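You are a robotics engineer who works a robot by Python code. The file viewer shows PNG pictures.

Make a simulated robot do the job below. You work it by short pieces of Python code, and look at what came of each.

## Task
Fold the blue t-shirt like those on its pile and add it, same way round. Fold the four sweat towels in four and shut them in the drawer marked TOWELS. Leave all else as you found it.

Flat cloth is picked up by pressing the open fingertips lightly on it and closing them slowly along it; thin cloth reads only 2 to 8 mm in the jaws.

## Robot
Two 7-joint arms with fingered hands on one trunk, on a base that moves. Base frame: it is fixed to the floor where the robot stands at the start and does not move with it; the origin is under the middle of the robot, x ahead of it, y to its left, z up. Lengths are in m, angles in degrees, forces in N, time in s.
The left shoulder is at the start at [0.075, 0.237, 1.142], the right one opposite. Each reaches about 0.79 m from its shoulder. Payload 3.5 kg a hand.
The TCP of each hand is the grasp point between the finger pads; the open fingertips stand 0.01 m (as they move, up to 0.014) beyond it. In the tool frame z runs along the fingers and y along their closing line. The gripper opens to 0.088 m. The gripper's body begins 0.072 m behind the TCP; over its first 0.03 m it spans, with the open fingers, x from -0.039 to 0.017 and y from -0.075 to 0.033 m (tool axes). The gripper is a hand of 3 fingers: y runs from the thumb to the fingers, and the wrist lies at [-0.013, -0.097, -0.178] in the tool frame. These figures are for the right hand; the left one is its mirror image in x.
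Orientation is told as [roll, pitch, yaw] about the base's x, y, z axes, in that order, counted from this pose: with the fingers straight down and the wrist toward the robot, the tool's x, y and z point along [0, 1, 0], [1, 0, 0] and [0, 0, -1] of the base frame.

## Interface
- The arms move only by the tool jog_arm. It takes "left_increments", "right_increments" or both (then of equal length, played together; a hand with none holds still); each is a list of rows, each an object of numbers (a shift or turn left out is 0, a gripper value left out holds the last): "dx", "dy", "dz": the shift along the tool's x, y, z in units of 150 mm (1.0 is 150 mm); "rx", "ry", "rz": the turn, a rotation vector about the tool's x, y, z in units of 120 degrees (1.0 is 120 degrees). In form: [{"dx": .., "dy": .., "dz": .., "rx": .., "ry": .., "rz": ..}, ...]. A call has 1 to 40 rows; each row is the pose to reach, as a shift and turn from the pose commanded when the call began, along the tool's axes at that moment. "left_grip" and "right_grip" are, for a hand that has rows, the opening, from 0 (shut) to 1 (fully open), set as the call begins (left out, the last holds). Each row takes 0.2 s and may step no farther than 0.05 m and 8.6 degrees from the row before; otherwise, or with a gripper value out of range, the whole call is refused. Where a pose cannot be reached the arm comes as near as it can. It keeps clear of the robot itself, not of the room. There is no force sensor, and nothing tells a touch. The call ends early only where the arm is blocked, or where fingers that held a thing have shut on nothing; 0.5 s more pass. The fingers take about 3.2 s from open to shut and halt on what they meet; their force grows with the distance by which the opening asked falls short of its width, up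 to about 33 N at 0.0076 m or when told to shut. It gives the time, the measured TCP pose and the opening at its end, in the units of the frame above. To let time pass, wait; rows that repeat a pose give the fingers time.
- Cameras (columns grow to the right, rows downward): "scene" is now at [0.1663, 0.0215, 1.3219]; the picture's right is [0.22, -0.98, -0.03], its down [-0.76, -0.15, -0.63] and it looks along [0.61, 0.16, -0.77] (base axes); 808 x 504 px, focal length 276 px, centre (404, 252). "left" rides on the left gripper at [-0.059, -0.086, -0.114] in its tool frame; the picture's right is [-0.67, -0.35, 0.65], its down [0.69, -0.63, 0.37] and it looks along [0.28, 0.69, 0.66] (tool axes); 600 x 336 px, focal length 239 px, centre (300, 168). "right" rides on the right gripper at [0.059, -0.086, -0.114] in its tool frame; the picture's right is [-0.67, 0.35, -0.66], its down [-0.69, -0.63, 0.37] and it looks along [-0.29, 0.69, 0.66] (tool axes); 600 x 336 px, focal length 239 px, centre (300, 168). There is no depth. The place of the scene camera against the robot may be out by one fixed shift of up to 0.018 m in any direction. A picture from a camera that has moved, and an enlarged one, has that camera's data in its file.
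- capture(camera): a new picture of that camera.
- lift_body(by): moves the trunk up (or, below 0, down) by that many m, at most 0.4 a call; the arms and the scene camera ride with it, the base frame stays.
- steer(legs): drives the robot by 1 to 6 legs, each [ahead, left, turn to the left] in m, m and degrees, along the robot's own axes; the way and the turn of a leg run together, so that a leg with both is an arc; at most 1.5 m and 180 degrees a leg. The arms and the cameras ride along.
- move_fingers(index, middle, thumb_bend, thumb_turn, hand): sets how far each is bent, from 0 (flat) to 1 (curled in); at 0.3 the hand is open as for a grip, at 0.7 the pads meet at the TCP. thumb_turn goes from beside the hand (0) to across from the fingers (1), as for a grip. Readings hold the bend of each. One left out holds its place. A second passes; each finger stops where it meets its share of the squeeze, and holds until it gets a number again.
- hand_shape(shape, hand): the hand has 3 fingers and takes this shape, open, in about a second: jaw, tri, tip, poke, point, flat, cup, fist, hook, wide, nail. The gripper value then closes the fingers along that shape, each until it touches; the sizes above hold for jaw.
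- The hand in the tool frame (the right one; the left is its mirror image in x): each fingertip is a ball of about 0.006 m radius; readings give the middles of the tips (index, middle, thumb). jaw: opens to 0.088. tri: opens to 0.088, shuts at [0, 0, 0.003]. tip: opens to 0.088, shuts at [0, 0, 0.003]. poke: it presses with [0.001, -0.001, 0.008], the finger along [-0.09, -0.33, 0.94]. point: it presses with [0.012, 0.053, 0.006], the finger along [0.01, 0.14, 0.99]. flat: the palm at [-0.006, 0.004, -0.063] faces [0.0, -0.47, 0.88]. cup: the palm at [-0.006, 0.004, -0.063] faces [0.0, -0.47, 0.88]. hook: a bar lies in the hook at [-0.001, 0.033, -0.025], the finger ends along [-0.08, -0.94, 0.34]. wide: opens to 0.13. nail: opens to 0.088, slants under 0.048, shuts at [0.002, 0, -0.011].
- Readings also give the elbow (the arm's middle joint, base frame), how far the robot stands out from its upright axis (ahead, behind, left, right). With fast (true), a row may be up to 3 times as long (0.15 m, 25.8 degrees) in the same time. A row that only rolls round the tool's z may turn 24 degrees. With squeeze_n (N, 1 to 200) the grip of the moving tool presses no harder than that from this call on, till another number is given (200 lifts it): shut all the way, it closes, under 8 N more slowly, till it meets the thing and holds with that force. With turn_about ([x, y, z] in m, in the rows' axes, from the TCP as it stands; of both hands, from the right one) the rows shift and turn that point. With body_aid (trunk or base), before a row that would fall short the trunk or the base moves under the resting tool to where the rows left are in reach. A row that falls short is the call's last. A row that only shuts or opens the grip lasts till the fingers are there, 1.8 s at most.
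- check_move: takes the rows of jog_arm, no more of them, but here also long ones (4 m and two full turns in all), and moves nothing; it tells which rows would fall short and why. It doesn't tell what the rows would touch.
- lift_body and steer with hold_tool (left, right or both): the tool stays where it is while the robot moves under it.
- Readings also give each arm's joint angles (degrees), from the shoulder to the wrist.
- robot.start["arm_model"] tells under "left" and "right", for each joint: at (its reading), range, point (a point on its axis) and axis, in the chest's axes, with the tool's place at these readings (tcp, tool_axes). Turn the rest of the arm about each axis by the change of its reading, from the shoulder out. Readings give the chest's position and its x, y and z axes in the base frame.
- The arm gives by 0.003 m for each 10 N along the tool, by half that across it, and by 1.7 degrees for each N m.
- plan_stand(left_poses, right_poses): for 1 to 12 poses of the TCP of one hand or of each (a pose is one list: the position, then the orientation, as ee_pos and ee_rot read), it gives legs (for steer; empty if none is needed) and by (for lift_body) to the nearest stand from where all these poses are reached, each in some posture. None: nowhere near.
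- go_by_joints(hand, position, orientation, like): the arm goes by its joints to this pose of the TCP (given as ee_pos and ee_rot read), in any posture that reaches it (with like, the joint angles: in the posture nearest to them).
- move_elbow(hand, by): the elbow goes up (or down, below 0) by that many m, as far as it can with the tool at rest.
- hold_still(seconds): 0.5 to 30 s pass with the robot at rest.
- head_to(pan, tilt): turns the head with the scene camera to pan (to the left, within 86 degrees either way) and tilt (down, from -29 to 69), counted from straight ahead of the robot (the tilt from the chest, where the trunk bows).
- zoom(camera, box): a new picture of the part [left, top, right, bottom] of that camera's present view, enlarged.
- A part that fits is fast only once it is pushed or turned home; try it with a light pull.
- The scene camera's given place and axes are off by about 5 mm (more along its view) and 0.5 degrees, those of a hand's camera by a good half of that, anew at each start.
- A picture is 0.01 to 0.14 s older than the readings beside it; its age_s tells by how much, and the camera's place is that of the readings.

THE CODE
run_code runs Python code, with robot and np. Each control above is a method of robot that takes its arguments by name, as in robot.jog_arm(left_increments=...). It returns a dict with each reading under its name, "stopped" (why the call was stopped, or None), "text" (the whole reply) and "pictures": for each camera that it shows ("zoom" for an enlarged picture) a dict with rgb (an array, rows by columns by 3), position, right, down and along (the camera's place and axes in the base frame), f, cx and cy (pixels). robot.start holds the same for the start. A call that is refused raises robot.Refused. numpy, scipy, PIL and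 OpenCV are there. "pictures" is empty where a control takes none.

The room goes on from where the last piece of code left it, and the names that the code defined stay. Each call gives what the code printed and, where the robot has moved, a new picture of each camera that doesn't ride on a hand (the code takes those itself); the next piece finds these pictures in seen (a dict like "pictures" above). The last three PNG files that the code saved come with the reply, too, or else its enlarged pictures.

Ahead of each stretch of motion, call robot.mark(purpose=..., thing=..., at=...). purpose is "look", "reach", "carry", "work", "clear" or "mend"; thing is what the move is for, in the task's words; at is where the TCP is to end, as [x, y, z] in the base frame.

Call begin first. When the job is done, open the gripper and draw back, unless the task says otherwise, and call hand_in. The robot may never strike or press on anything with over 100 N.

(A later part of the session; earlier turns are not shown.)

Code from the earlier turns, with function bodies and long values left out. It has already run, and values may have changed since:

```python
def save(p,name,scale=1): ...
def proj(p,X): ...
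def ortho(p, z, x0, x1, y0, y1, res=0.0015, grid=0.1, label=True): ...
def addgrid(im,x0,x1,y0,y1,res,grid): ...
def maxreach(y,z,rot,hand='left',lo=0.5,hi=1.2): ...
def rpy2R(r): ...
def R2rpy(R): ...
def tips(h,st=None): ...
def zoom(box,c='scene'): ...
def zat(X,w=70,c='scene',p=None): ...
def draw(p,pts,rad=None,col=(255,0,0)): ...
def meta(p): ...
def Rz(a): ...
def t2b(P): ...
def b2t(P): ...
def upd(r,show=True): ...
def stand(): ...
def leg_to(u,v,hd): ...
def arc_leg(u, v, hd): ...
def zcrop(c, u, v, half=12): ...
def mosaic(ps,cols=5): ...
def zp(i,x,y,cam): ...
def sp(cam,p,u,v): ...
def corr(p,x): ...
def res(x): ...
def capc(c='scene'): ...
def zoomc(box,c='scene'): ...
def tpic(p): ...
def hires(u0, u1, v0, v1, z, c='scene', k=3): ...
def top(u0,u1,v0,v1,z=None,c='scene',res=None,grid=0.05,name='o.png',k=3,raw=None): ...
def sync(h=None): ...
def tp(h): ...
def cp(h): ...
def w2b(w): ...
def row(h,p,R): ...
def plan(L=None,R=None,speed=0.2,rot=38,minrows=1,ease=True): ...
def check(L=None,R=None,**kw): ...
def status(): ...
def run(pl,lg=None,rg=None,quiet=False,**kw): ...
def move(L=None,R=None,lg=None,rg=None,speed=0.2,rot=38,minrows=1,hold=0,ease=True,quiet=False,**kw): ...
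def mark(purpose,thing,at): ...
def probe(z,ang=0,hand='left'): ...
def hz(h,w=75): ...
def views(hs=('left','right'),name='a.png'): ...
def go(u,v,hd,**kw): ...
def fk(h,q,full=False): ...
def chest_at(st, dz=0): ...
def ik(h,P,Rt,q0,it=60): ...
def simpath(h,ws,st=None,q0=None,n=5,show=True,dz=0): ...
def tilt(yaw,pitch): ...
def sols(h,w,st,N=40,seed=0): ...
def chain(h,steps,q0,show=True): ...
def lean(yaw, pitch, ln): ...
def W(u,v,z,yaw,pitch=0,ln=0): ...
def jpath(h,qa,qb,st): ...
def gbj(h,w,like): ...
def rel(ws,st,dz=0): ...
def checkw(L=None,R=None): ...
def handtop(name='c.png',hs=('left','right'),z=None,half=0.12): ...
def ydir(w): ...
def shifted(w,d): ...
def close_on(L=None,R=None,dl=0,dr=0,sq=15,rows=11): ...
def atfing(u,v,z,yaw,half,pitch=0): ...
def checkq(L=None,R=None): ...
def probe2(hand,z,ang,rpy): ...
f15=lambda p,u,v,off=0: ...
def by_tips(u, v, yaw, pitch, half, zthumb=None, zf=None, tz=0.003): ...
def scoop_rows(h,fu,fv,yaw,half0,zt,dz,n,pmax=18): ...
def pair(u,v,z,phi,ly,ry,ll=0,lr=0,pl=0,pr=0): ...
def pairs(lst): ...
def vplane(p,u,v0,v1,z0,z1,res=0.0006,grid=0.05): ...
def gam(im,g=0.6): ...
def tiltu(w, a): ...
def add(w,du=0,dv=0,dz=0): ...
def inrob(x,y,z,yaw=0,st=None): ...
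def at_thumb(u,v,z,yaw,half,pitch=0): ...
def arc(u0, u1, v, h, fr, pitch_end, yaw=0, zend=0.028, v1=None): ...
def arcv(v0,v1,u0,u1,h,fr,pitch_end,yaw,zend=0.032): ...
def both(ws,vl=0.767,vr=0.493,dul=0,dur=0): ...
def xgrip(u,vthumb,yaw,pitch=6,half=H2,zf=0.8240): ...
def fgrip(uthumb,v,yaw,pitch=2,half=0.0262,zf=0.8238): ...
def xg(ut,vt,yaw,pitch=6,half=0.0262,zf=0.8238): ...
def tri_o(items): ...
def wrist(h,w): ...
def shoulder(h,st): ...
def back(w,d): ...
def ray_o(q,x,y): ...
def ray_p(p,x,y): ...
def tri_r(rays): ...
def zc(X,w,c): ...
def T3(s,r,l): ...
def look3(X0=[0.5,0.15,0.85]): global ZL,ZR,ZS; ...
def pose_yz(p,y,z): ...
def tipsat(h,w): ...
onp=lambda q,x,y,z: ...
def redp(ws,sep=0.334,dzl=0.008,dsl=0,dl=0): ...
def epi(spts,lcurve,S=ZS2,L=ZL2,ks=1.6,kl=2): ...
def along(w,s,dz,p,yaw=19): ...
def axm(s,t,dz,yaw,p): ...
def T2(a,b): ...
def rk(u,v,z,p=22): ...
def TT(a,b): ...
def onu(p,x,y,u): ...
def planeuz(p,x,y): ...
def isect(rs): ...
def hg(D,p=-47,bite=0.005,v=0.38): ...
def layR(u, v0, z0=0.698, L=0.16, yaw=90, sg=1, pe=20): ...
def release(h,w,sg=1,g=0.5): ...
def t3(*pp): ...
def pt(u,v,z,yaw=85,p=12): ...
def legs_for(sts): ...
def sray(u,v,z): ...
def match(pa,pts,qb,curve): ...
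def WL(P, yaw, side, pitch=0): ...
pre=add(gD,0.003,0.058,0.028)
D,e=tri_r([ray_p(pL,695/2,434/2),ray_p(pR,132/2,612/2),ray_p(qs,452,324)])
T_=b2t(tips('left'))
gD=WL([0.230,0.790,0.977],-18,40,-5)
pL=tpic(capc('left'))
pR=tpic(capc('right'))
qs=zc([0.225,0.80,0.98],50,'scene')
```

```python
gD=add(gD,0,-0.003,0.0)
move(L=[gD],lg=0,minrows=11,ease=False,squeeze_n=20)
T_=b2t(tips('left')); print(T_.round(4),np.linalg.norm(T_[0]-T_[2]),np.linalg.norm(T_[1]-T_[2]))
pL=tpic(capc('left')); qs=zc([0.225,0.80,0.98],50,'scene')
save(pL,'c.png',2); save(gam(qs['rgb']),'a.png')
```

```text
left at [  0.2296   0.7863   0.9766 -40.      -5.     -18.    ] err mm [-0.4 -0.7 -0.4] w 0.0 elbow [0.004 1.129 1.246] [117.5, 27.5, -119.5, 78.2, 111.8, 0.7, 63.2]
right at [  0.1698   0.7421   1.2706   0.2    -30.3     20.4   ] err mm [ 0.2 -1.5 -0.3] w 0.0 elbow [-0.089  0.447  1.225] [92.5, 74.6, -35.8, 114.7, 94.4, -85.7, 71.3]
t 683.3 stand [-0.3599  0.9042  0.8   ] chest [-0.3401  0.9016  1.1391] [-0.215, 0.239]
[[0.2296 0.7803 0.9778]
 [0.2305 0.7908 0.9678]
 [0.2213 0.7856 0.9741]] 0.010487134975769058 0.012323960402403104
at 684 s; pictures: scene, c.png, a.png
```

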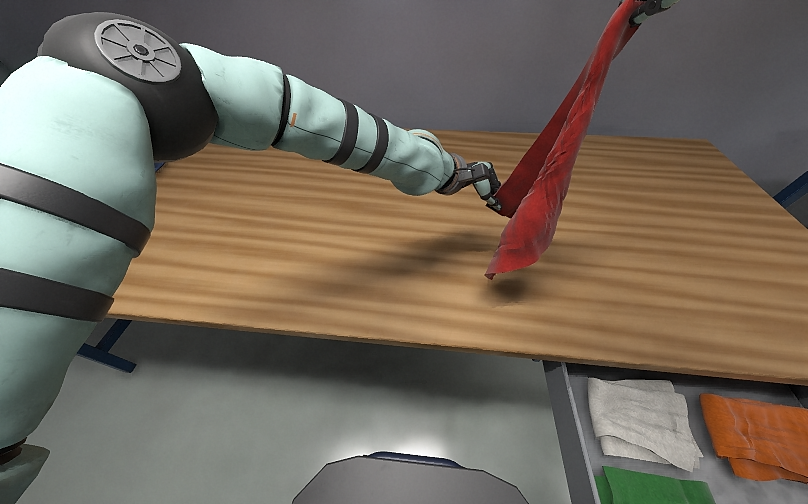

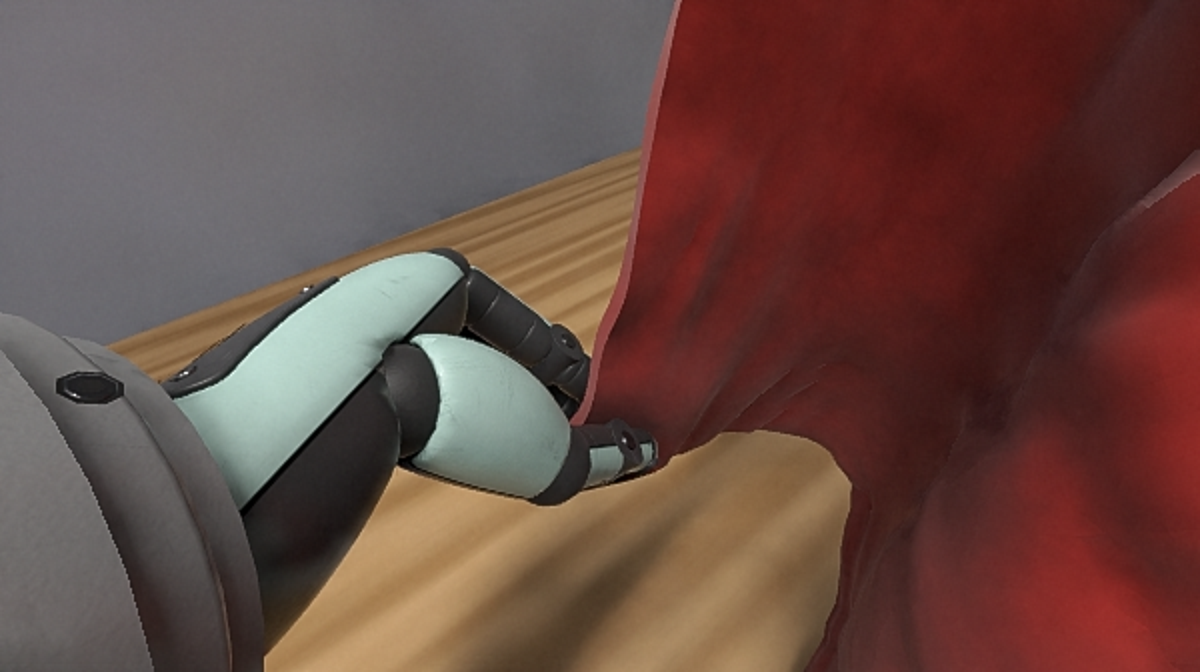

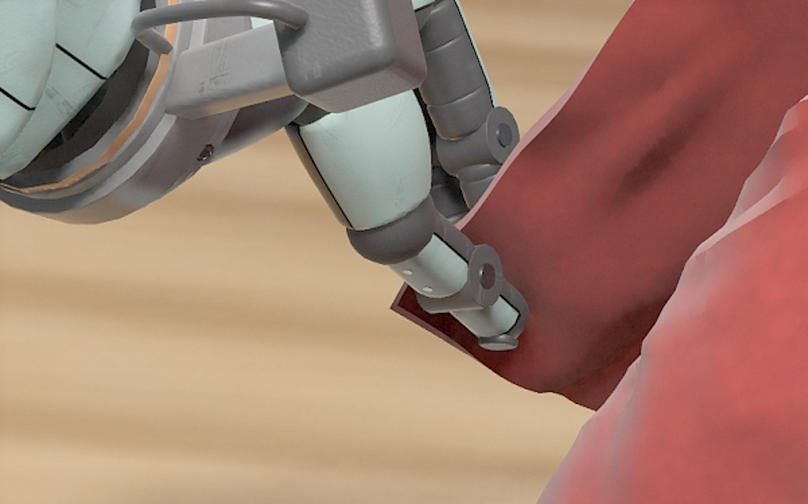

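```python
Rs=[W(0.165,0.745,1.255,18,-28),W(0.15,0.75,1.19,14,-20),W(0.13,0.755,1.11,10,-12)]
Ls=[WL([0.20,0.90,1.02],-18,30,-8),WL([0.16,1.00,1.07],-16,18,-10),WL([0.13,1.047,1.11],-14,10,-12)]
pl=plan(Ls,Rs,speed=0.14)
print([round(float(np.linalg.norm(a[0]-b[0])),3) for a,b in zip(pl['left'],pl['right'])])
if check(Ls,Rs,speed=0.14):
    mark('work','red sweat towel',Rs[-1])
    move(Ls,Rs,speed=0.14)
    pL=tpic(capc('left')); pR=tpic(capc('right')); qs=zc([0.13,0.90,1.0],150,'scene')
    save(np.vstack([pL['rgb'],pR['rgb']]),'c.png',1.5); save(gam(qs['rgb']),'a.png')
```

```text
[0.3, 0.295, 0.29, 0.286, 0.284, 0.282, 0.279, 0.277, 0.277, 0.279, 0.282, 0.289, 0.292]
13 rows: every row is in reach
left at [  0.1297   1.0459   1.11    -9.9    -11.8    -14.1   ] err mm [-0.3 -1.1  0. ] w 0.0 elbow [-0.104  1.376  1.199] [86.0, 76.7, -50.3, 126.4, 93.7, -79.4, 86.7]
right at [  0.1298   0.7553   1.1103   0.     -11.9     10.1   ] err mm [-0.2  0.3  0.3] w 0.0 elbow [-0.079  0.45   1.204] [89.5, 73.0, -51.3, 128.7, 94.9, -98.5, 98.5]
t 688.7 stand [-0.3599  0.9042  0.8   ] chest [-0.3401  0.9029  1.1373] [-0.215, 0.239]
at 692 s; pictures: scene, c.png, a.png
```

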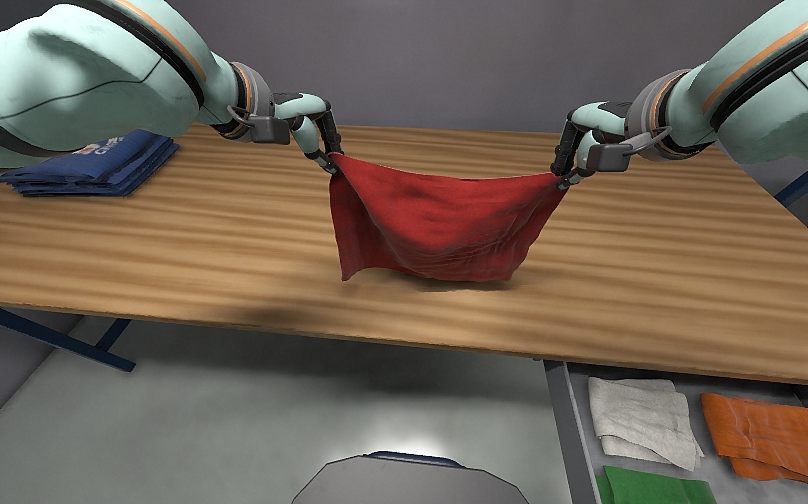

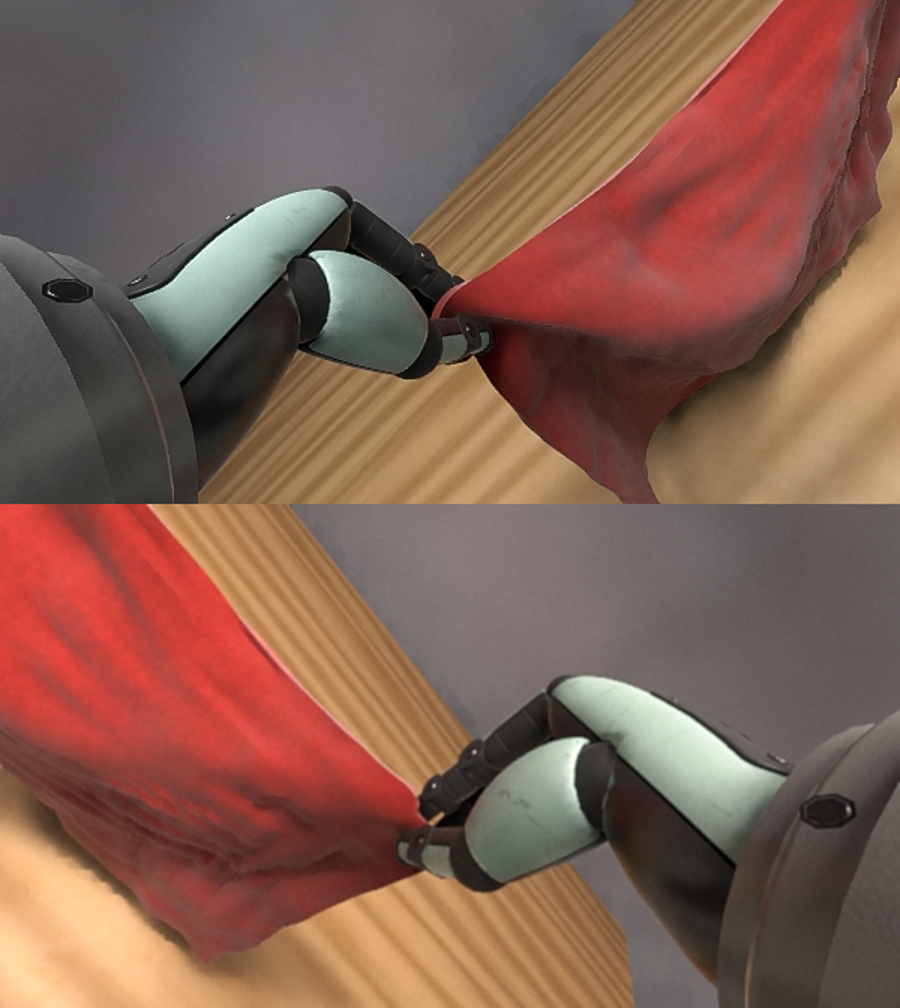

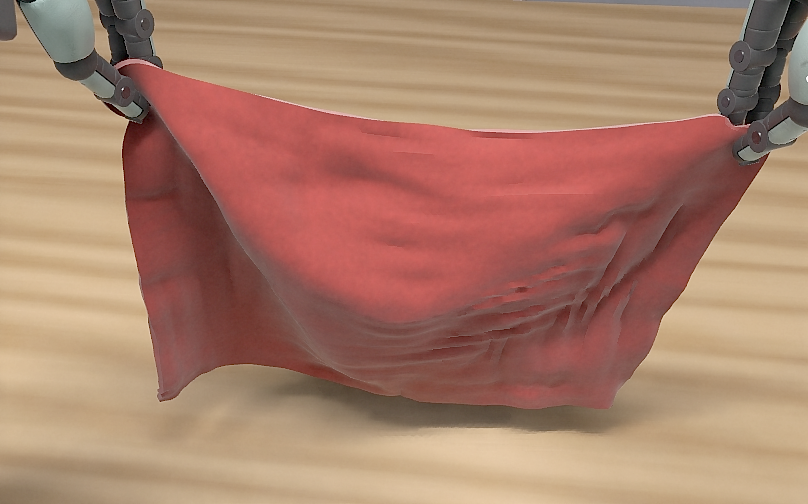

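```python
path=[(0.145,1.075,-12),(0.20,1.025,-15),(0.28,0.965,-20),(0.35,0.91,-24),(0.405,0.875,-27)]
Rs=[W(u,0.752,z,8,p_) for u,z,p_ in path]; Ls=[W(u,1.050,z,-8,p_) for u,z,p_ in path]
if check(Ls,Rs,speed=0.14):
    mark('work','red sweat towel',Rs[-1])
    move(Ls,Rs,speed=0.14)
    top(0.0,0.5,0.62,1.18,name='o.png')
    pL=tpic(capc('left')); pR=tpic(capc('right'))
    save(np.vstack([pL['rgb'],pR['rgb']]),'c.png',1.5)
```

```text
15 rows: every row is in reach
left at [  0.4045   1.0489   0.8742   0.2    -26.8     -8.    ] err mm [-0.5 -1.1 -0.8] w 0.0 elbow [-0.009  1.221  1.051] [73.9, 33.6, -65.5, 55.3, 29.4, -34.5, 71.7]
right at [  0.4055   0.7523   0.8752  -0.2    -27.       7.9   ] err mm [0.5 0.3 0.2] w 0.0 elbow [-0.01   0.58   1.041] [70.7, 34.9, -60.0, 57.5, 28.7, -36.3, 68.7]
t 696.4 stand [-0.3599  0.9042  0.8   ] chest [-0.3391  0.9028  1.138 ] [-0.215, 0.239]
at 697 s; pictures: scene, o.png, c.png
```

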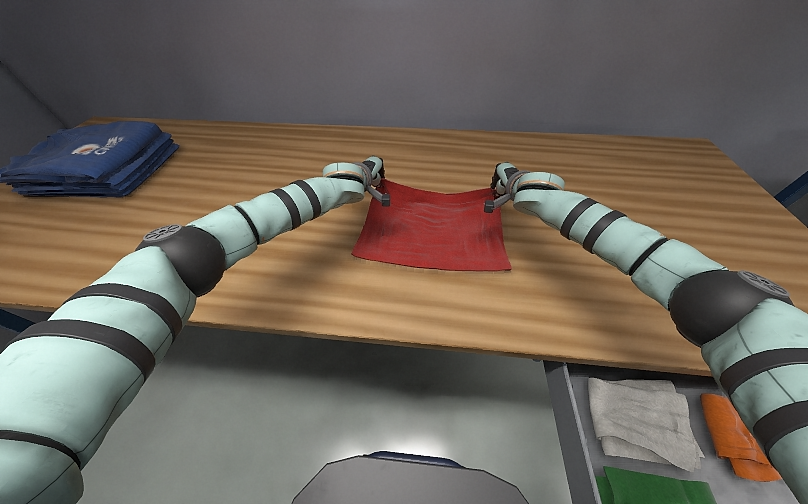

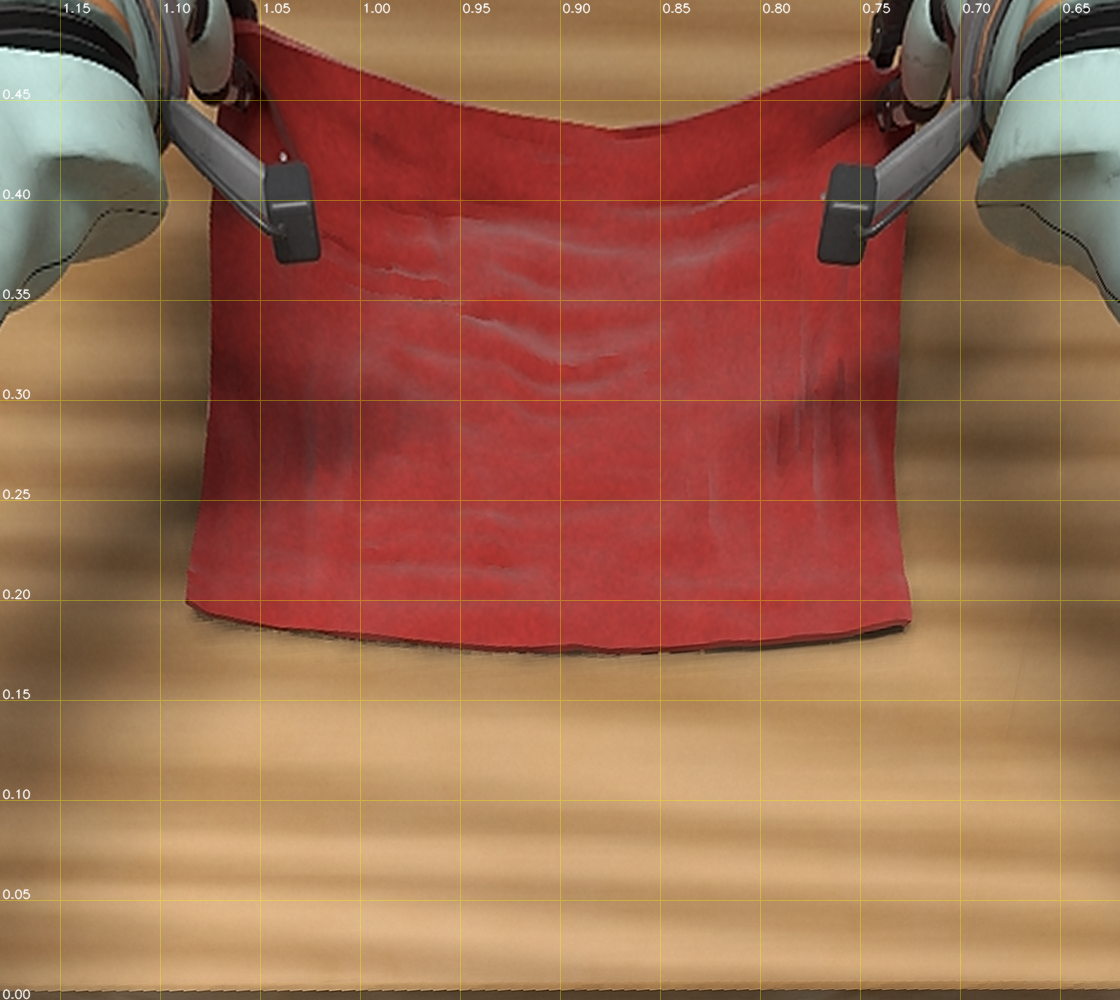

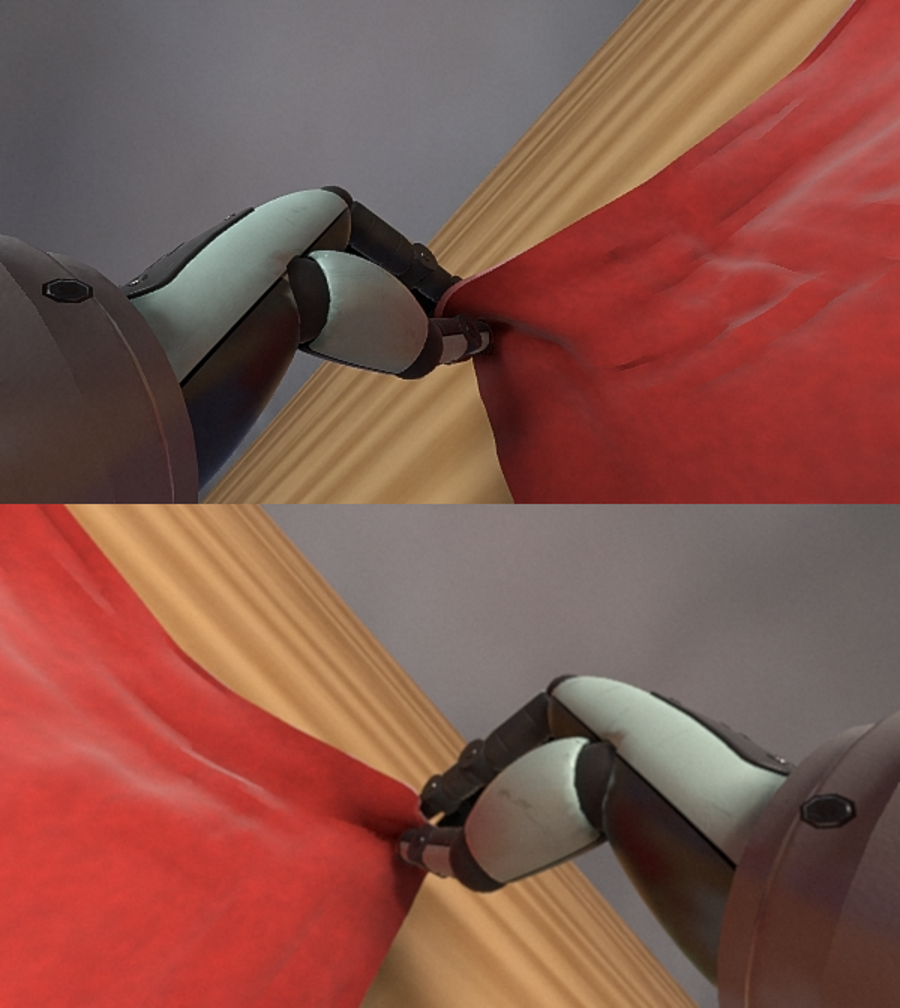

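```python
for k,v in list(globals().items()):
    if isinstance(v,list) and len(v)>=3 and all(isinstance(a,list) and len(a)==6 for a in v) and not k.startswith('_'):
        try:
            A_=np.array(v,float)
            if A_[:,2].min()<0.9: print(k,len(v),[tuple(np.r_[a[:3].round(3),a[4:].round(0)].tolist()) for a in A_[[0,len(v)//2,-2,-1]]])
        except Exception as e: pass
```

```text
L 9 [(0.29, 1.6, 0.83, 0.0, -125.0), (0.146, 1.669, 1.22, 0.0, -54.0), (0.004, 1.387, 1.05, -3.0, -29.0), (0.091, 1.409, 0.9, -3.0, -29.0)]
rows 8 [(0.171, 0.337, 0.84, -3.0, 14.0), (0.162, 0.335, 0.844, -3.0, 14.0), (0.158, 0.334, 0.845, -3.0, 14.0), (0.158, 0.334, 0.845, -3.0, 14.0)]
L0_ 3 [(0.293, 0.95, 0.87, 0.0, -85.0), (0.293, 0.95, 0.83, 0.0, -85.0), (0.293, 0.95, 0.83, 0.0, -85.0), (0.293, 1.04, 1.02, -5.0, -85.0)]
R0_ 3 [(0.113, 0.954, 0.87, 0.0, -65.0), (0.113, 0.954, 0.83, 0.0, -65.0), (0.113, 0.954, 0.83, 0.0, -65.0), (0.1, 1.04, 1.02, -5.0, -57.0)]
L1_ 3 [(0.29, 1.6, 0.83, 0.0, -125.0), (0.29, 1.6, 1.0, 0.0, -120.0), (0.29, 1.6, 1.0, 0.0, -120.0), (0.28, 1.66, 1.2, 0.0, -110.0)]
R1_ 3 [(0.1, 1.6, 0.83, 0.0, -50.0), (0.1, 1.6, 1.0, 0.0, -42.0), (0.1, 1.6, 1.0, 0.0, -42.0), (0.095, 1.59, 1.2, 0.0, -20.0)]
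up 5 [(-0.205, 0.215, 0.761, 2.0, -15.0), (-0.205, 0.29, 1.05, -10.0, -20.0), (-0.19, 0.32, 1.22, -25.0, -25.0), (0.0, 0.5, 1.27, -30.0, -35.0)]
L2 3 [(0.183, 0.388, 0.94, 14.0, 12.0), (0.242, 0.401, 0.905, 20.0, 12.0), (0.242, 0.401, 0.905, 20.0, 12.0), (0.281, 0.409, 0.856, 24.0, 12.0)]
R2 3 [(0.252, 0.062, 0.932, 14.0, 12.0), (0.311, 0.074, 0.897, 20.0, 12.0), (0.311, 0.074, 0.897, 20.0, 12.0), (0.35, 0.082, 0.848, 24.0, 12.0)]
A2 6 [(0.094, 0.767, 0.875, -2.0, 92.0), (0.107, 0.539, 0.94, -19.0, 92.0), (0.11, 0.489, 0.897, -25.0, 92.0), (0.111, 0.477, 0.854, -30.0, 92.0)]
wsR 8 [(0.105, 0.379, 0.86, 6.0, 84.0), (0.085, 0.197, 0.953, -11.0, 82.0), (0.073, 0.085, 0.887, -22.0, 82.0), (0.072, 0.078, 0.856, -25.0, 82.0)]
wsL 8 [(0.071, 0.052, 0.86, 6.0, -99.0), (0.092, 0.233, 0.953, -11.0, -96.0), (0.104, 0.345, 0.887, -22.0, -96.0), (0.105, 0.352, 0.856, -25.0, -96.0)]
p2 4 [(0.222, 0.04, 0.874, 22.0, 42.0), (0.174, 0.015, 0.894, 22.0, 42.0), (0.174, 0.015, 0.894, 22.0, 42.0), (0.179, -0.023, 0.942, 10.0, 42.0)]
p3 4 [(0.257, 0.117, 0.919, 18.0, 45.0), (0.288, 0.133, 0.863, 22.0, 45.0), (0.288, 0.133, 0.863, 22.0, 45.0), (0.301, 0.095, 0.863, 22.0, 45.0)]
pth 7 [(0.25, 0.11, 1.015, 10.0, 90.0), (0.15, 0.115, 0.965, 13.0, 90.0), (0.15, 0.2, 0.868, 18.0, 90.0), (0.15, 0.228, 0.842, 18.0, 90.0)]
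lay 5 [(-0.078, 0.222, 0.885, 11.0, 90.0), (-0.074, 0.29, 0.785, 16.0, 90.0), (-0.074, 0.33, 0.742, 19.0, 90.0), (-0.074, 0.355, 0.714, 20.0, 90.0)]
layr 5 [(-0.192, 0.25, 0.885, 11.0, 112.0), (-0.219, 0.308, 0.783, 16.0, 110.0), (-0.234, 0.34, 0.74, 18.0, 109.0), (-0.242, 0.36, 0.716, 18.0, 108.0)]
pO 3 [(-0.088, 0.28, 0.795, 12.0, 85.0), (-0.09, 0.273, 0.74, 12.0, 85.0), (-0.09, 0.273, 0.74, 12.0, 85.0), (-0.09, 0.27, 0.716, 12.0, 85.0)]
layw 7 [(-0.078, 0.345, 0.915, 14.0, 90.0), (-0.075, 0.42, 0.848, 18.0, 90.0), (-0.075, 0.525, 0.747, 14.0, 90.0), (-0.075, 0.557, 0.716, 12.0, 90.0)]
pW 3 [(-0.108, 0.47, 0.804, 8.0, 58.0), (-0.105, 0.478, 0.749, 8.0, 58.0), (-0.105, 0.478, 0.749, 8.0, 58.0), (-0.103, 0.479, 0.718, 8.0, 58.0)]
pr_ 3 [(-0.223, 0.313, 0.739, 8.0, 58.0), (-0.223, 0.323, 0.722, 8.0, 58.0), (-0.223, 0.323, 0.722, 8.0, 58.0), (-0.223, 0.333, 0.72, 8.0, 58.0)]
layg 6 [(-0.208, 0.648, 0.92, 12.0, -90.0), (-0.208, 0.5, 0.795, 17.0, -90.0), (-0.208, 0.46, 0.745, 17.0, -90.0), (-0.208, 0.44, 0.717, 15.0, -90.0)]
app 3 [(-0.33, 0.3, 0.88, 0.0, -20.0), (-0.193, 0.205, 0.801, 2.0, -15.0), (-0.193, 0.205, 0.801, 2.0, -15.0), (-0.188, 0.195, 0.736, 2.0, -15.0)]
after 5 [(0.17, 0.96, 1.06, 0.0, -12.0), (0.36, 1.06, 0.87, -15.0, -5.0), (0.25, 1.06, 0.92, 0.0, -5.0), (0.12, 1.06, 0.85, 15.0, -5.0)]
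Rs 5 [(0.145, 0.752, 1.075, -12.0, 8.0), (0.28, 0.752, 0.965, -20.0, 8.0), (0.35, 0.752, 0.91, -24.0, 8.0), (0.405, 0.752, 0.875, -27.0, 8.0)]
Ls 5 [(0.145, 1.05, 1.075, -12.0, -8.0), (0.28, 1.05, 0.965, -20.0, -8.0), (0.35, 1.05, 0.91, -24.0, -8.0), (0.405, 1.05, 0.875, -27.0, -8.0)]
at 697 s; pictures: none, as the robot has not moved
```

```python
path=[(0.372,0.91,-24,0),(0.31,0.927,-22,0.4),(0.25,0.905,-24,0.8),(0.217,0.875,-27,1),(0.206,0.852,-29,1)]
Rs=[W(u,0.752,z,6,p_) for u,z,p_,k in path]; Ls=[W(u+0.008*k,1.050+0.005*k,z,-6,p_) for u,z,p_,k in path]
if check(Ls,Rs,speed=0.12):
    mark('work','red sweat towel',Rs[-1])
    move(Ls,Rs,speed=0.12)
    print(b2t(tips('left')).round(3),b2t(tips('right')).round(3))
    top(0.05,0.45,0.65,1.15,name='o.png',z=0.83)
    pL=tpic(capc('left')); pR=tpic(capc('right'))
    save(np.vstack([pL['rgb'],pR['rgb']]),'c.png',1.5)
```

```text
12 rows: every row is in reach
left at [  0.2137   1.0536   0.8515  -0.     -29.2     -6.2   ] err mm [-0.3 -1.4 -0.5] w 0.0 elbow [-0.093  1.333  1.011] [52.7, 52.5, -64.1, 111.0, 14.3, -70.7, 104.0]
right at [  0.2058   0.7518   0.852    0.1    -29.       5.8   ] err mm [-0.2 -0.2  0. ] w 0.0 elbow [-0.103  0.47   0.997] [47.4, 52.6, -58.7, 113.8, 14.3, -72.6, 101.3]
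t 699.4 stand [-0.3599  0.9042  0.8   ] chest [-0.3403  0.9027  1.1383] [-0.215, 0.239]
[[0.216 1.048 0.85 ]
 [0.215 1.063 0.846]
 [0.208 1.053 0.846]] [[0.207 0.758 0.849]
 [0.21  0.742 0.849]
 [0.195 0.751 0.843]]
at 699 s; pictures: scene, o.png, c.png
```

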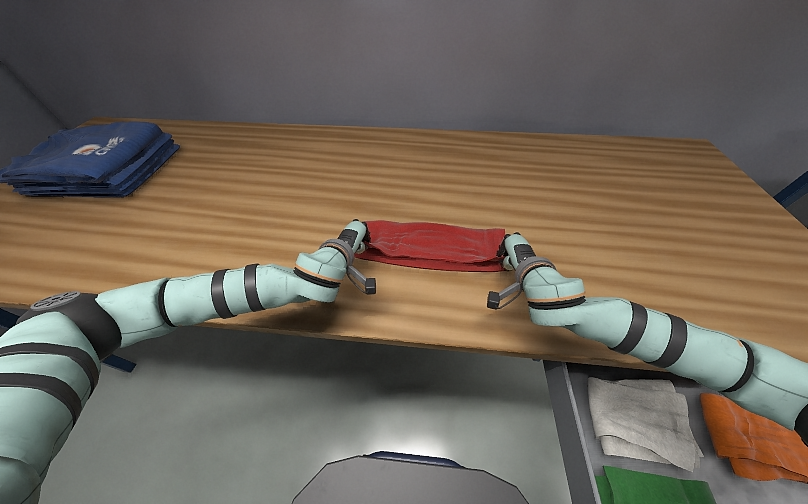

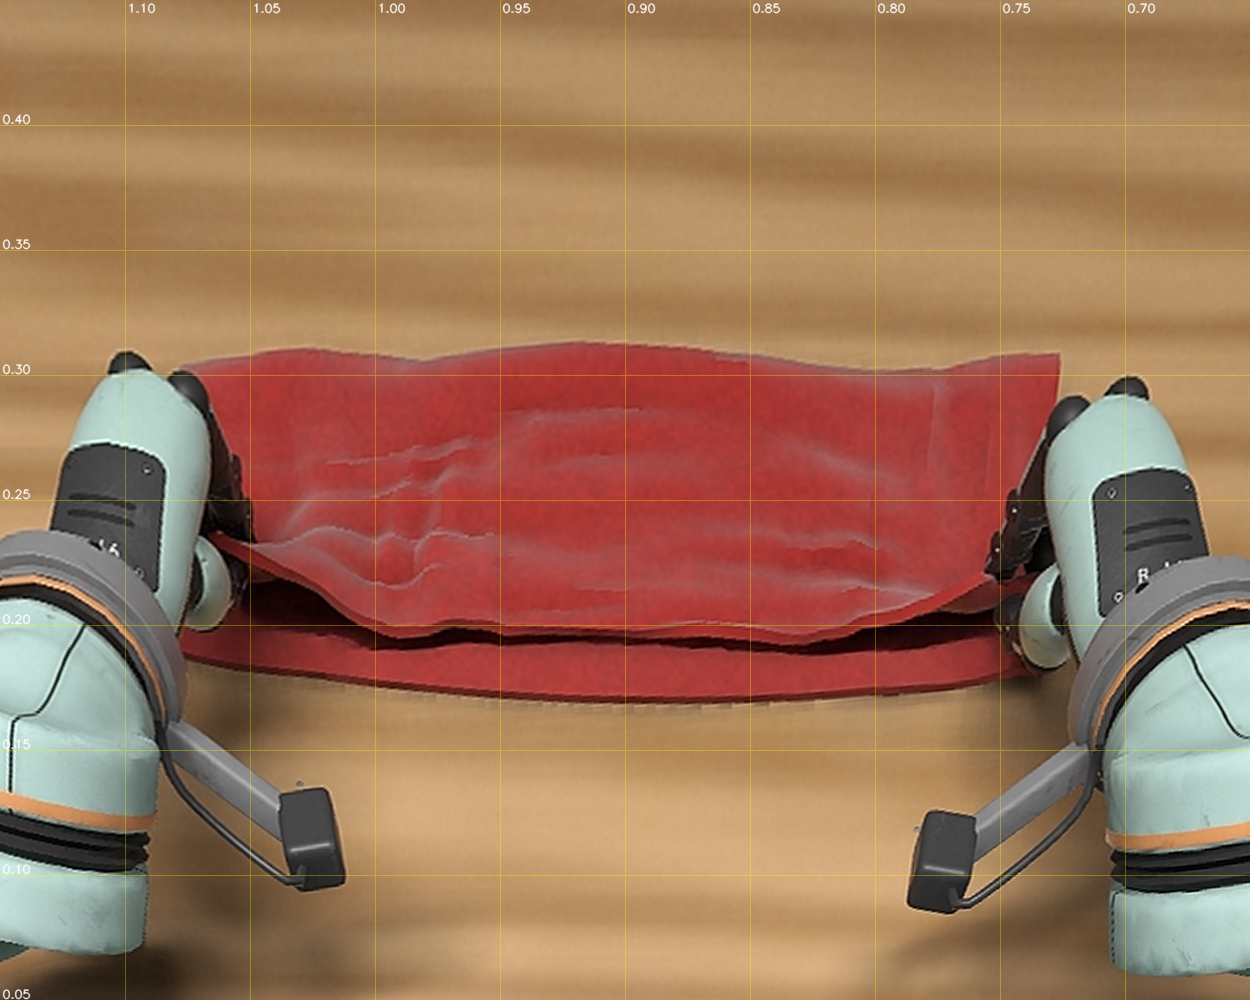

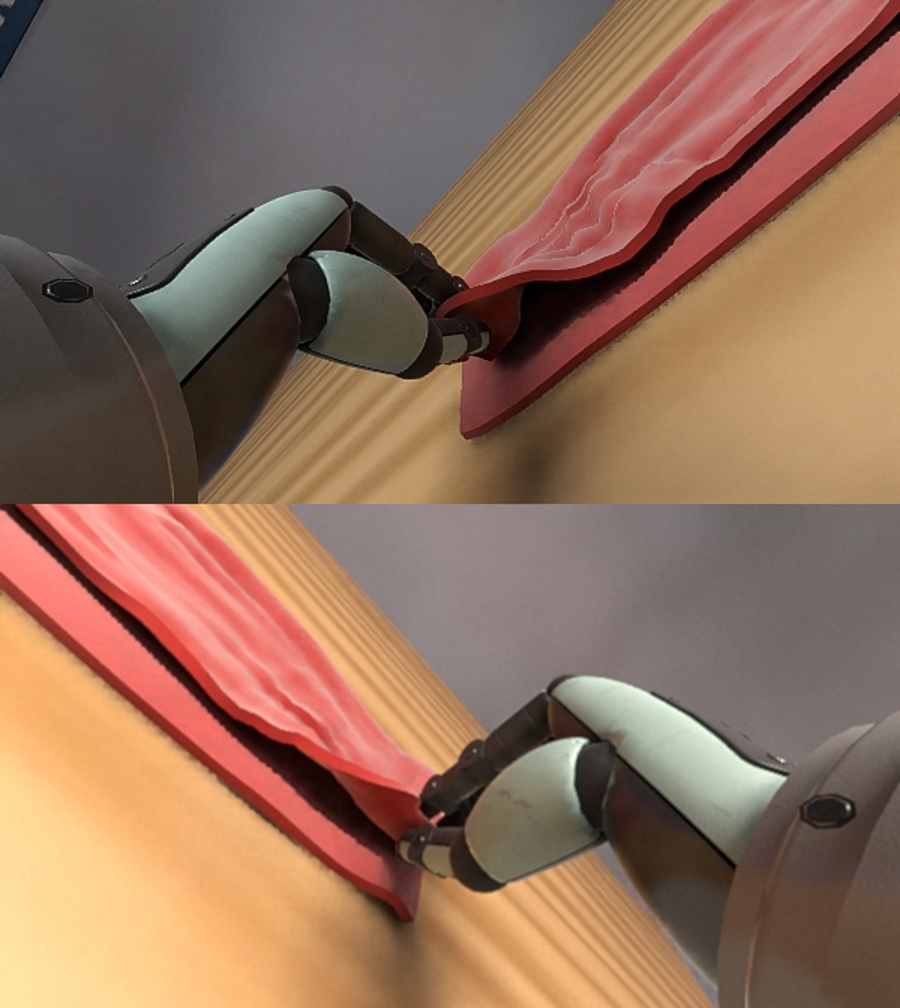

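```python
wl=add(Ls[-1],-0.009,0,-0.003); wr=add(Rs[-1],-0.007,0,-0.002)
move([wl],[wr],speed=0.05,ease=False,quiet=True)
mark('clear','red sweat towel',add(wr,-0.01,-0.05,0.03))
move([add(wl,-0.002,0.014,0.004)],[add(wr,-0.002,-0.014,0.004)],lg=0.45,rg=0.45,minrows=7,ease=False,quiet=True)
move([add(wl,-0.008,0.04,0.008),add(wl,-0.01,0.06,0.035)],[add(wr,-0.008,-0.04,0.008),add(wr,-0.01,-0.06,0.035)],speed=0.1)
top(0.05,0.45,0.65,1.15,name='o.png',z=0.83)
pL=tpic(capc('left')); pR=tpic(capc('right'))
save(np.vstack([pL['rgb'],pR['rgb']]),'c.png',1.5)
```

```text
left at [  0.1945   1.1138   0.8838  -0.1    -29.1     -6.1   ] err mm [-0.5 -1.2 -0.2] w 0.0387 elbow [-0.127  1.382  1.054] [50.8, 66.3, -61.4, 119.7, 17.1, -65.5, 103.7]
right at [  0.1888   0.6921   0.8851   0.1    -29.       5.8   ] err mm [-0.2  0.1  0.1] w 0.0387 elbow [-0.134  0.422  1.042] [45.1, 66.5, -55.4, 121.9, 17.9, -67.2, 101.3]
t 703.3 stand [-0.3599  0.9042  0.8   ] chest [-0.3408  0.9028  1.1383] [-0.215, 0.239]
at 703 s; pictures: scene, o.png, c.png
```

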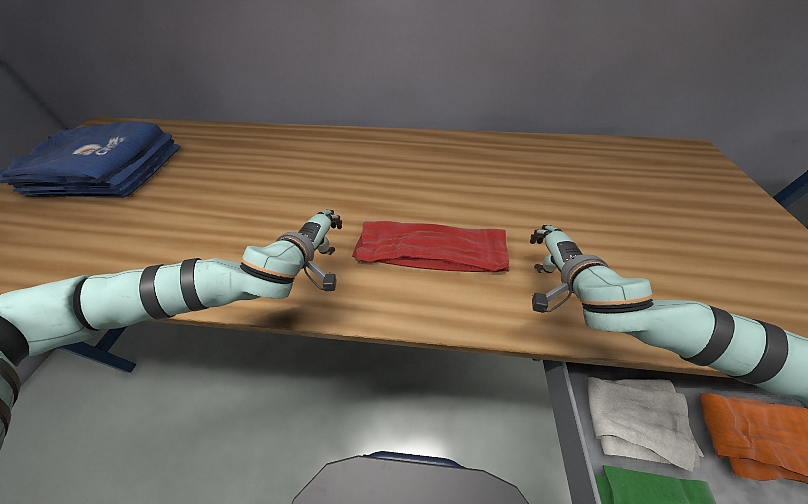

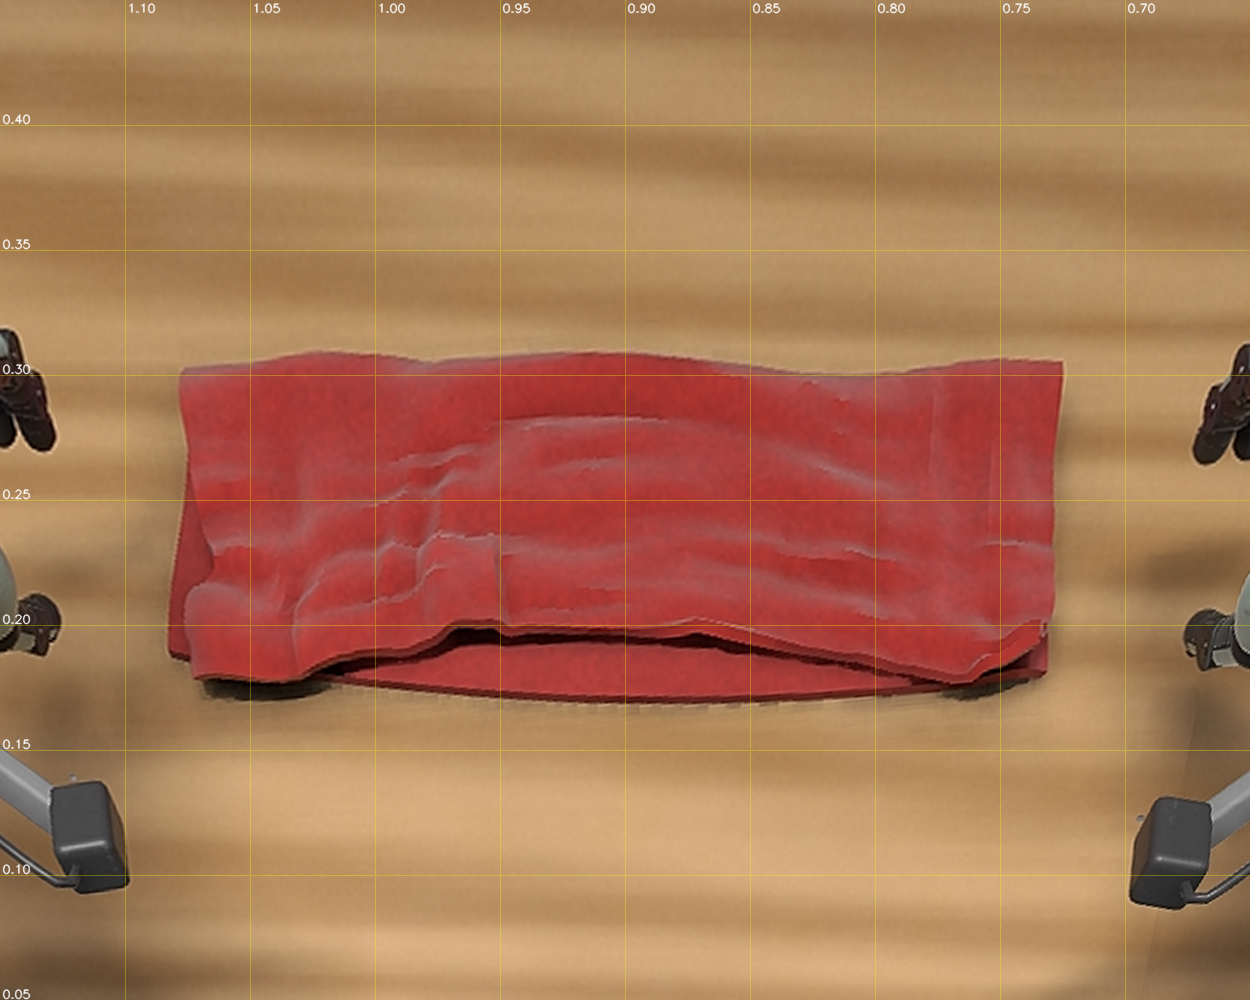

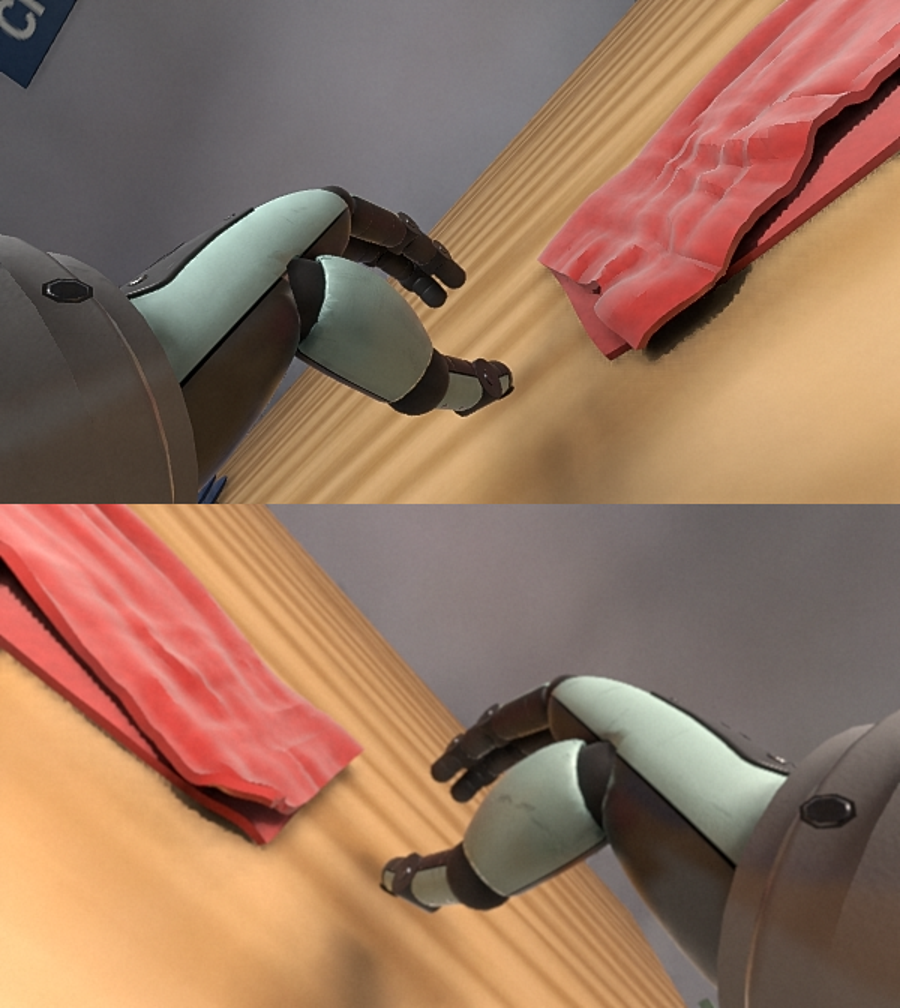

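```python
st2=np.array([-0.36,0.90,-30.]); st3=np.array([-0.53,0.775,-65.])
gE=xg(0.242,0.768,-90,6); print(np.round(gE,3))
hovE=add(gE,0,0.01,0.075)
Ln,=rel([hovE],st2); print(np.round(Ln,3))
q1,_=simpath('left',[Ln])
fold2=arcv(0.762,1.062,0.242,0.242,0.135,[0.08,0.25,0.45,0.65,0.85,1.0],-25,-90)
gS=xg(0.24,0.94,-90,10.5,half=0.031)
q2,_=simpath('left',[gE]+fold2+[add(fold2[-1],0,0.03,0.04),add(gS,0,0.02,0.08),gS,W(0.22,0.95,1.05,-90,10)],st=st2,q0=q1)
layd=[W(-0.21,0.47,1.0,-90,10),W(-0.21,0.435,0.915,-90,14),W(-0.21,0.36,0.848,-90,16),W(-0.21,0.255,0.747,-90,10),W(-0.21,0.225,0.716,-90,7)]
c,C=chest_at(st3); p_,R_=fk('left',q2); print('after move',(C@p_+c).round(3))
simpath('left',layd,st=st3,q0=q2)
z1=zc([0.2,0.75,0.835],30,'scene'); save(gam(z1['rgb']),'a.png')
z1=zc([0.21,0.745,0.835],60,'right'); save(z1['rgb'],'b.png',1.5)
```

```text
[  0.242   0.741   0.83    0.      6.    -90.   ]
[  0.233   1.085   0.905  -0.      6.    -59.2  ]
l [  0.233   1.085   0.905  -0.      6.    -59.2  ] [ 91.  57. -89.  78. 128. -54. -15.] err 0.000 elbow [-0.03  1.3   1.16]
l [  0.242   0.741   0.83    0.      6.    -90.   ] [ 83.  51. -89.  71. 124. -48. -21.] err 0.000 elbow [0.13 1.05 1.12]
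l [  0.242   0.767   0.865   0.     -0.937 -90.   ] [ 81.  60. -84.  81. 126. -44. -25.] err 0.000 elbow [0.12 1.11 1.13]
l [  0.242   0.806   0.931   0.     -4.123 -90.   ] [ 83.  72. -80.  90. 132. -48. -26.] err 0.000 elbow [0.11 1.16 1.17]
l [  0.242   0.889   0.974   0.     -8.854 -90.   ] [ 76.  88. -73.  97. 146. -51. -38.] err 0.000 elbow [0.07 1.23 1.19]
l [  0.242   0.98    0.966  -0.    -14.28  -90.   ] [ 41.  96. -42.  95. 161. -58. -55.] err 0.000 elbow [0.03 1.29 1.17]
l [  0.242   1.046   0.912  -0.    -20.239 -90.   ] [  9.  84.  -9.  86. 161. -70. -62.] err 0.000 elbow [-0.    1.31  1.09]
l [  0.242   1.062   0.854   0.    -25.    -90.   ] [  8.  73.  -8.  77. 161. -76. -69.] err 0.000 elbow [-0.01  1.31  1.04]
l [  0.242   1.092   0.894   0.    -25.    -90.   ] [  3.  73.   5.  78. 161. -85. -61.] err 0.000 elbow [-0.02  1.32  1.05]
l [  0.24    0.928   0.913   0.     10.5   -90.   ] [ 50.  74. -37.  95. 120. -84.  -9.] err 0.000 elbow [0.08 1.22 1.09]
l [  0.24    0.908   0.833   0.     10.5   -90.   ] [ 46.  65. -40.  90. 110. -77. -14.] err 0.000 elbow [0.08 1.2  1.05]
l [  0.22   0.95   1.05   0.    10.   -90.  ] [ 62.  86. -34.  99. 139. -97.   0.] err 0.000 elbow [0.07 1.24 1.17]
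after move [-0.026  0.483  1.05 ]
l [ -0.21   0.47   1.     0.    10.   -90.  ] [ 76.  74. -52. 133. 105. -95.  81.] err 0.000 elbow [0.01 0.73 1.16]
l [ -0.21    0.435   0.915   0.     14.    -90.   ] [ 68.  63. -58. 123.  93. -92.  77.] err 0.000 elbow [-0.   0.7  1.1]
l [ -0.21    0.36    0.848   0.     16.    -90.   ] [ 67.  48. -61. 100.  85. -88.  66.] err 0.000 elbow [-0.04  0.65  1.05]
l [ -0.21    0.255   0.747   0.     10.    -90.   ] [ 66.  26. -61.  61.  70. -64.  42.] err 0.000 elbow [-0.13  0.59  1.  ]
l [ -0.21    0.225   0.716   0.      7.    -90.   ] [ 67.  18. -61.  44.  68. -53.  31.] err 0.000 elbow [-0.17  0.57  0.99]
at 703 s; pictures: a.png, b.png
```

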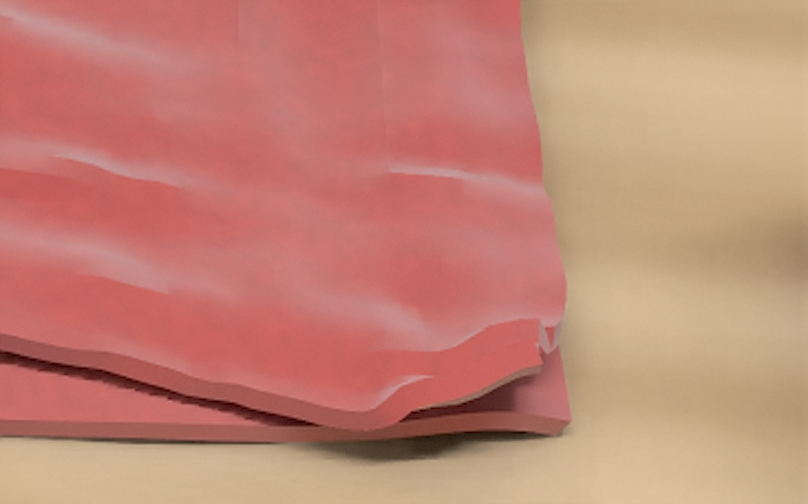

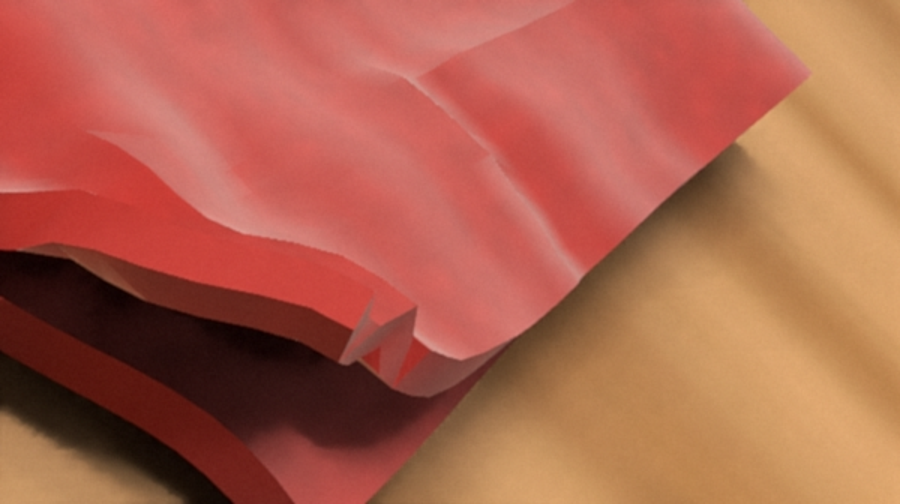

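```python
print(robot.start['arm_model']['left']['range'])
fold2=arcv(0.762,1.060,0.242,0.242,0.135,[0.08,0.25,0.45,0.65,0.85,1.0],-22,-90)
seq=[hovE,gE]+fold2+[add(fold2[-1],0,0.03,0.04),add(gS,0,0.02,0.08),gS,W(0.22,0.95,1.05,-90,10)]
for st in ([-0.36,0.90,-20.],[-0.36,0.90,-30.],[-0.38,0.90,-40.],[-0.36,0.94,-30.]):
    print(st,checkq(rel(seq,np.array(st)),None))
print(checkq(rel([W(-0.03,0.483,1.05,-125,10)]+layd,st3),None))
```

```text
[[-66.0, 170.0], [-23.0, 147.0], [-147.0, 147.0], [2.0, 144.0], [-164.0, 164.0], [-164.0, 164.0], [-172.0, 172.0]]
[-0.36, 0.9, -20.0] every row is in reach
[-0.36, 0.9, -30.0] every row is in reach
[-0.38, 0.9, -40.0] every row is in reach
[-0.36, 0.94, -30.0] every row is in reach
every row is in reach
at 703 s; pictures: scene
```

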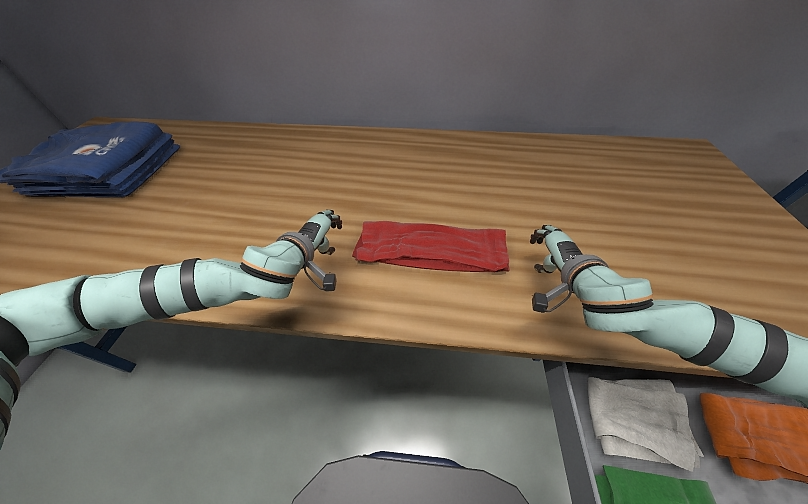

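```python
st2=np.array([-0.36,0.905,-30.])
Ln,=rel([hovE],st2)
Rn=W(0.12,0.63,0.95,8,-25)
mark('reach','red sweat towel',gE)
move([W(0.21,1.11,0.915,-25,-15),Ln],[W(0.16,0.665,0.925,7,-27),Rn],lg=0.48,rg=0,speed=0.2)
r=upd(robot.steer(legs=legs_for([st2]))); sync(); status()
pL=tpic(capc('left'))
save(pL,'c.png',2)
top(0.05,0.45,0.62,1.12,name='o.png',z=0.83)
save(ortho(pL,0.83,0.14,0.34,0.62,0.86,0.0003,0.025),'b.png')
```

```text
left at [  0.2356   1.0792   0.9048   0.1      5.8    -59.5   ] err mm [-0.3 -1.3 -0.4] w 0.0403 elbow [-0.033  1.306  1.155] [88.1, 57.2, -83.7, 78.8, 124.5, -56.4, -12.4]
right at [  0.1204   0.6295   0.9499   0.3    -25.2      8.    ] err mm [ 0.4 -0.5 -0.1] w 0.0 elbow [-0.208  0.373  1.154] [40.5, 93.6, -47.8, 138.3, 28.4, -56.6, 102.1]
t 706.2 stand [-0.3599  0.9042  0.8   ] chest [-0.3402  0.9022  1.1375] [-0.215, 0.239]
left at [  0.2425   0.7522   0.9045   0.       5.8    -90.1   ] err mm [0. 0. 0.] w 0.0403 elbow [0.126 1.084 1.155] [88.0, 57.2, -83.6, 78.7, 124.6, -56.4, -12.6]
right at [ -0.0863   0.4235   0.9497   0.3    -25.1    -22.6   ] err mm [0. 0. 0.] w 0.0 elbow [-0.499  0.371  1.154] [40.5, 93.6, -47.8, 138.3, 28.4, -56.6, 102.1]
t 708.5 stand [ -0.3613   0.9019 -30.2   ] chest [-0.3437  0.8927  1.1375] [-0.215, 0.24]
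at 709 s; pictures: scene, c.png, o.png, b.png
```

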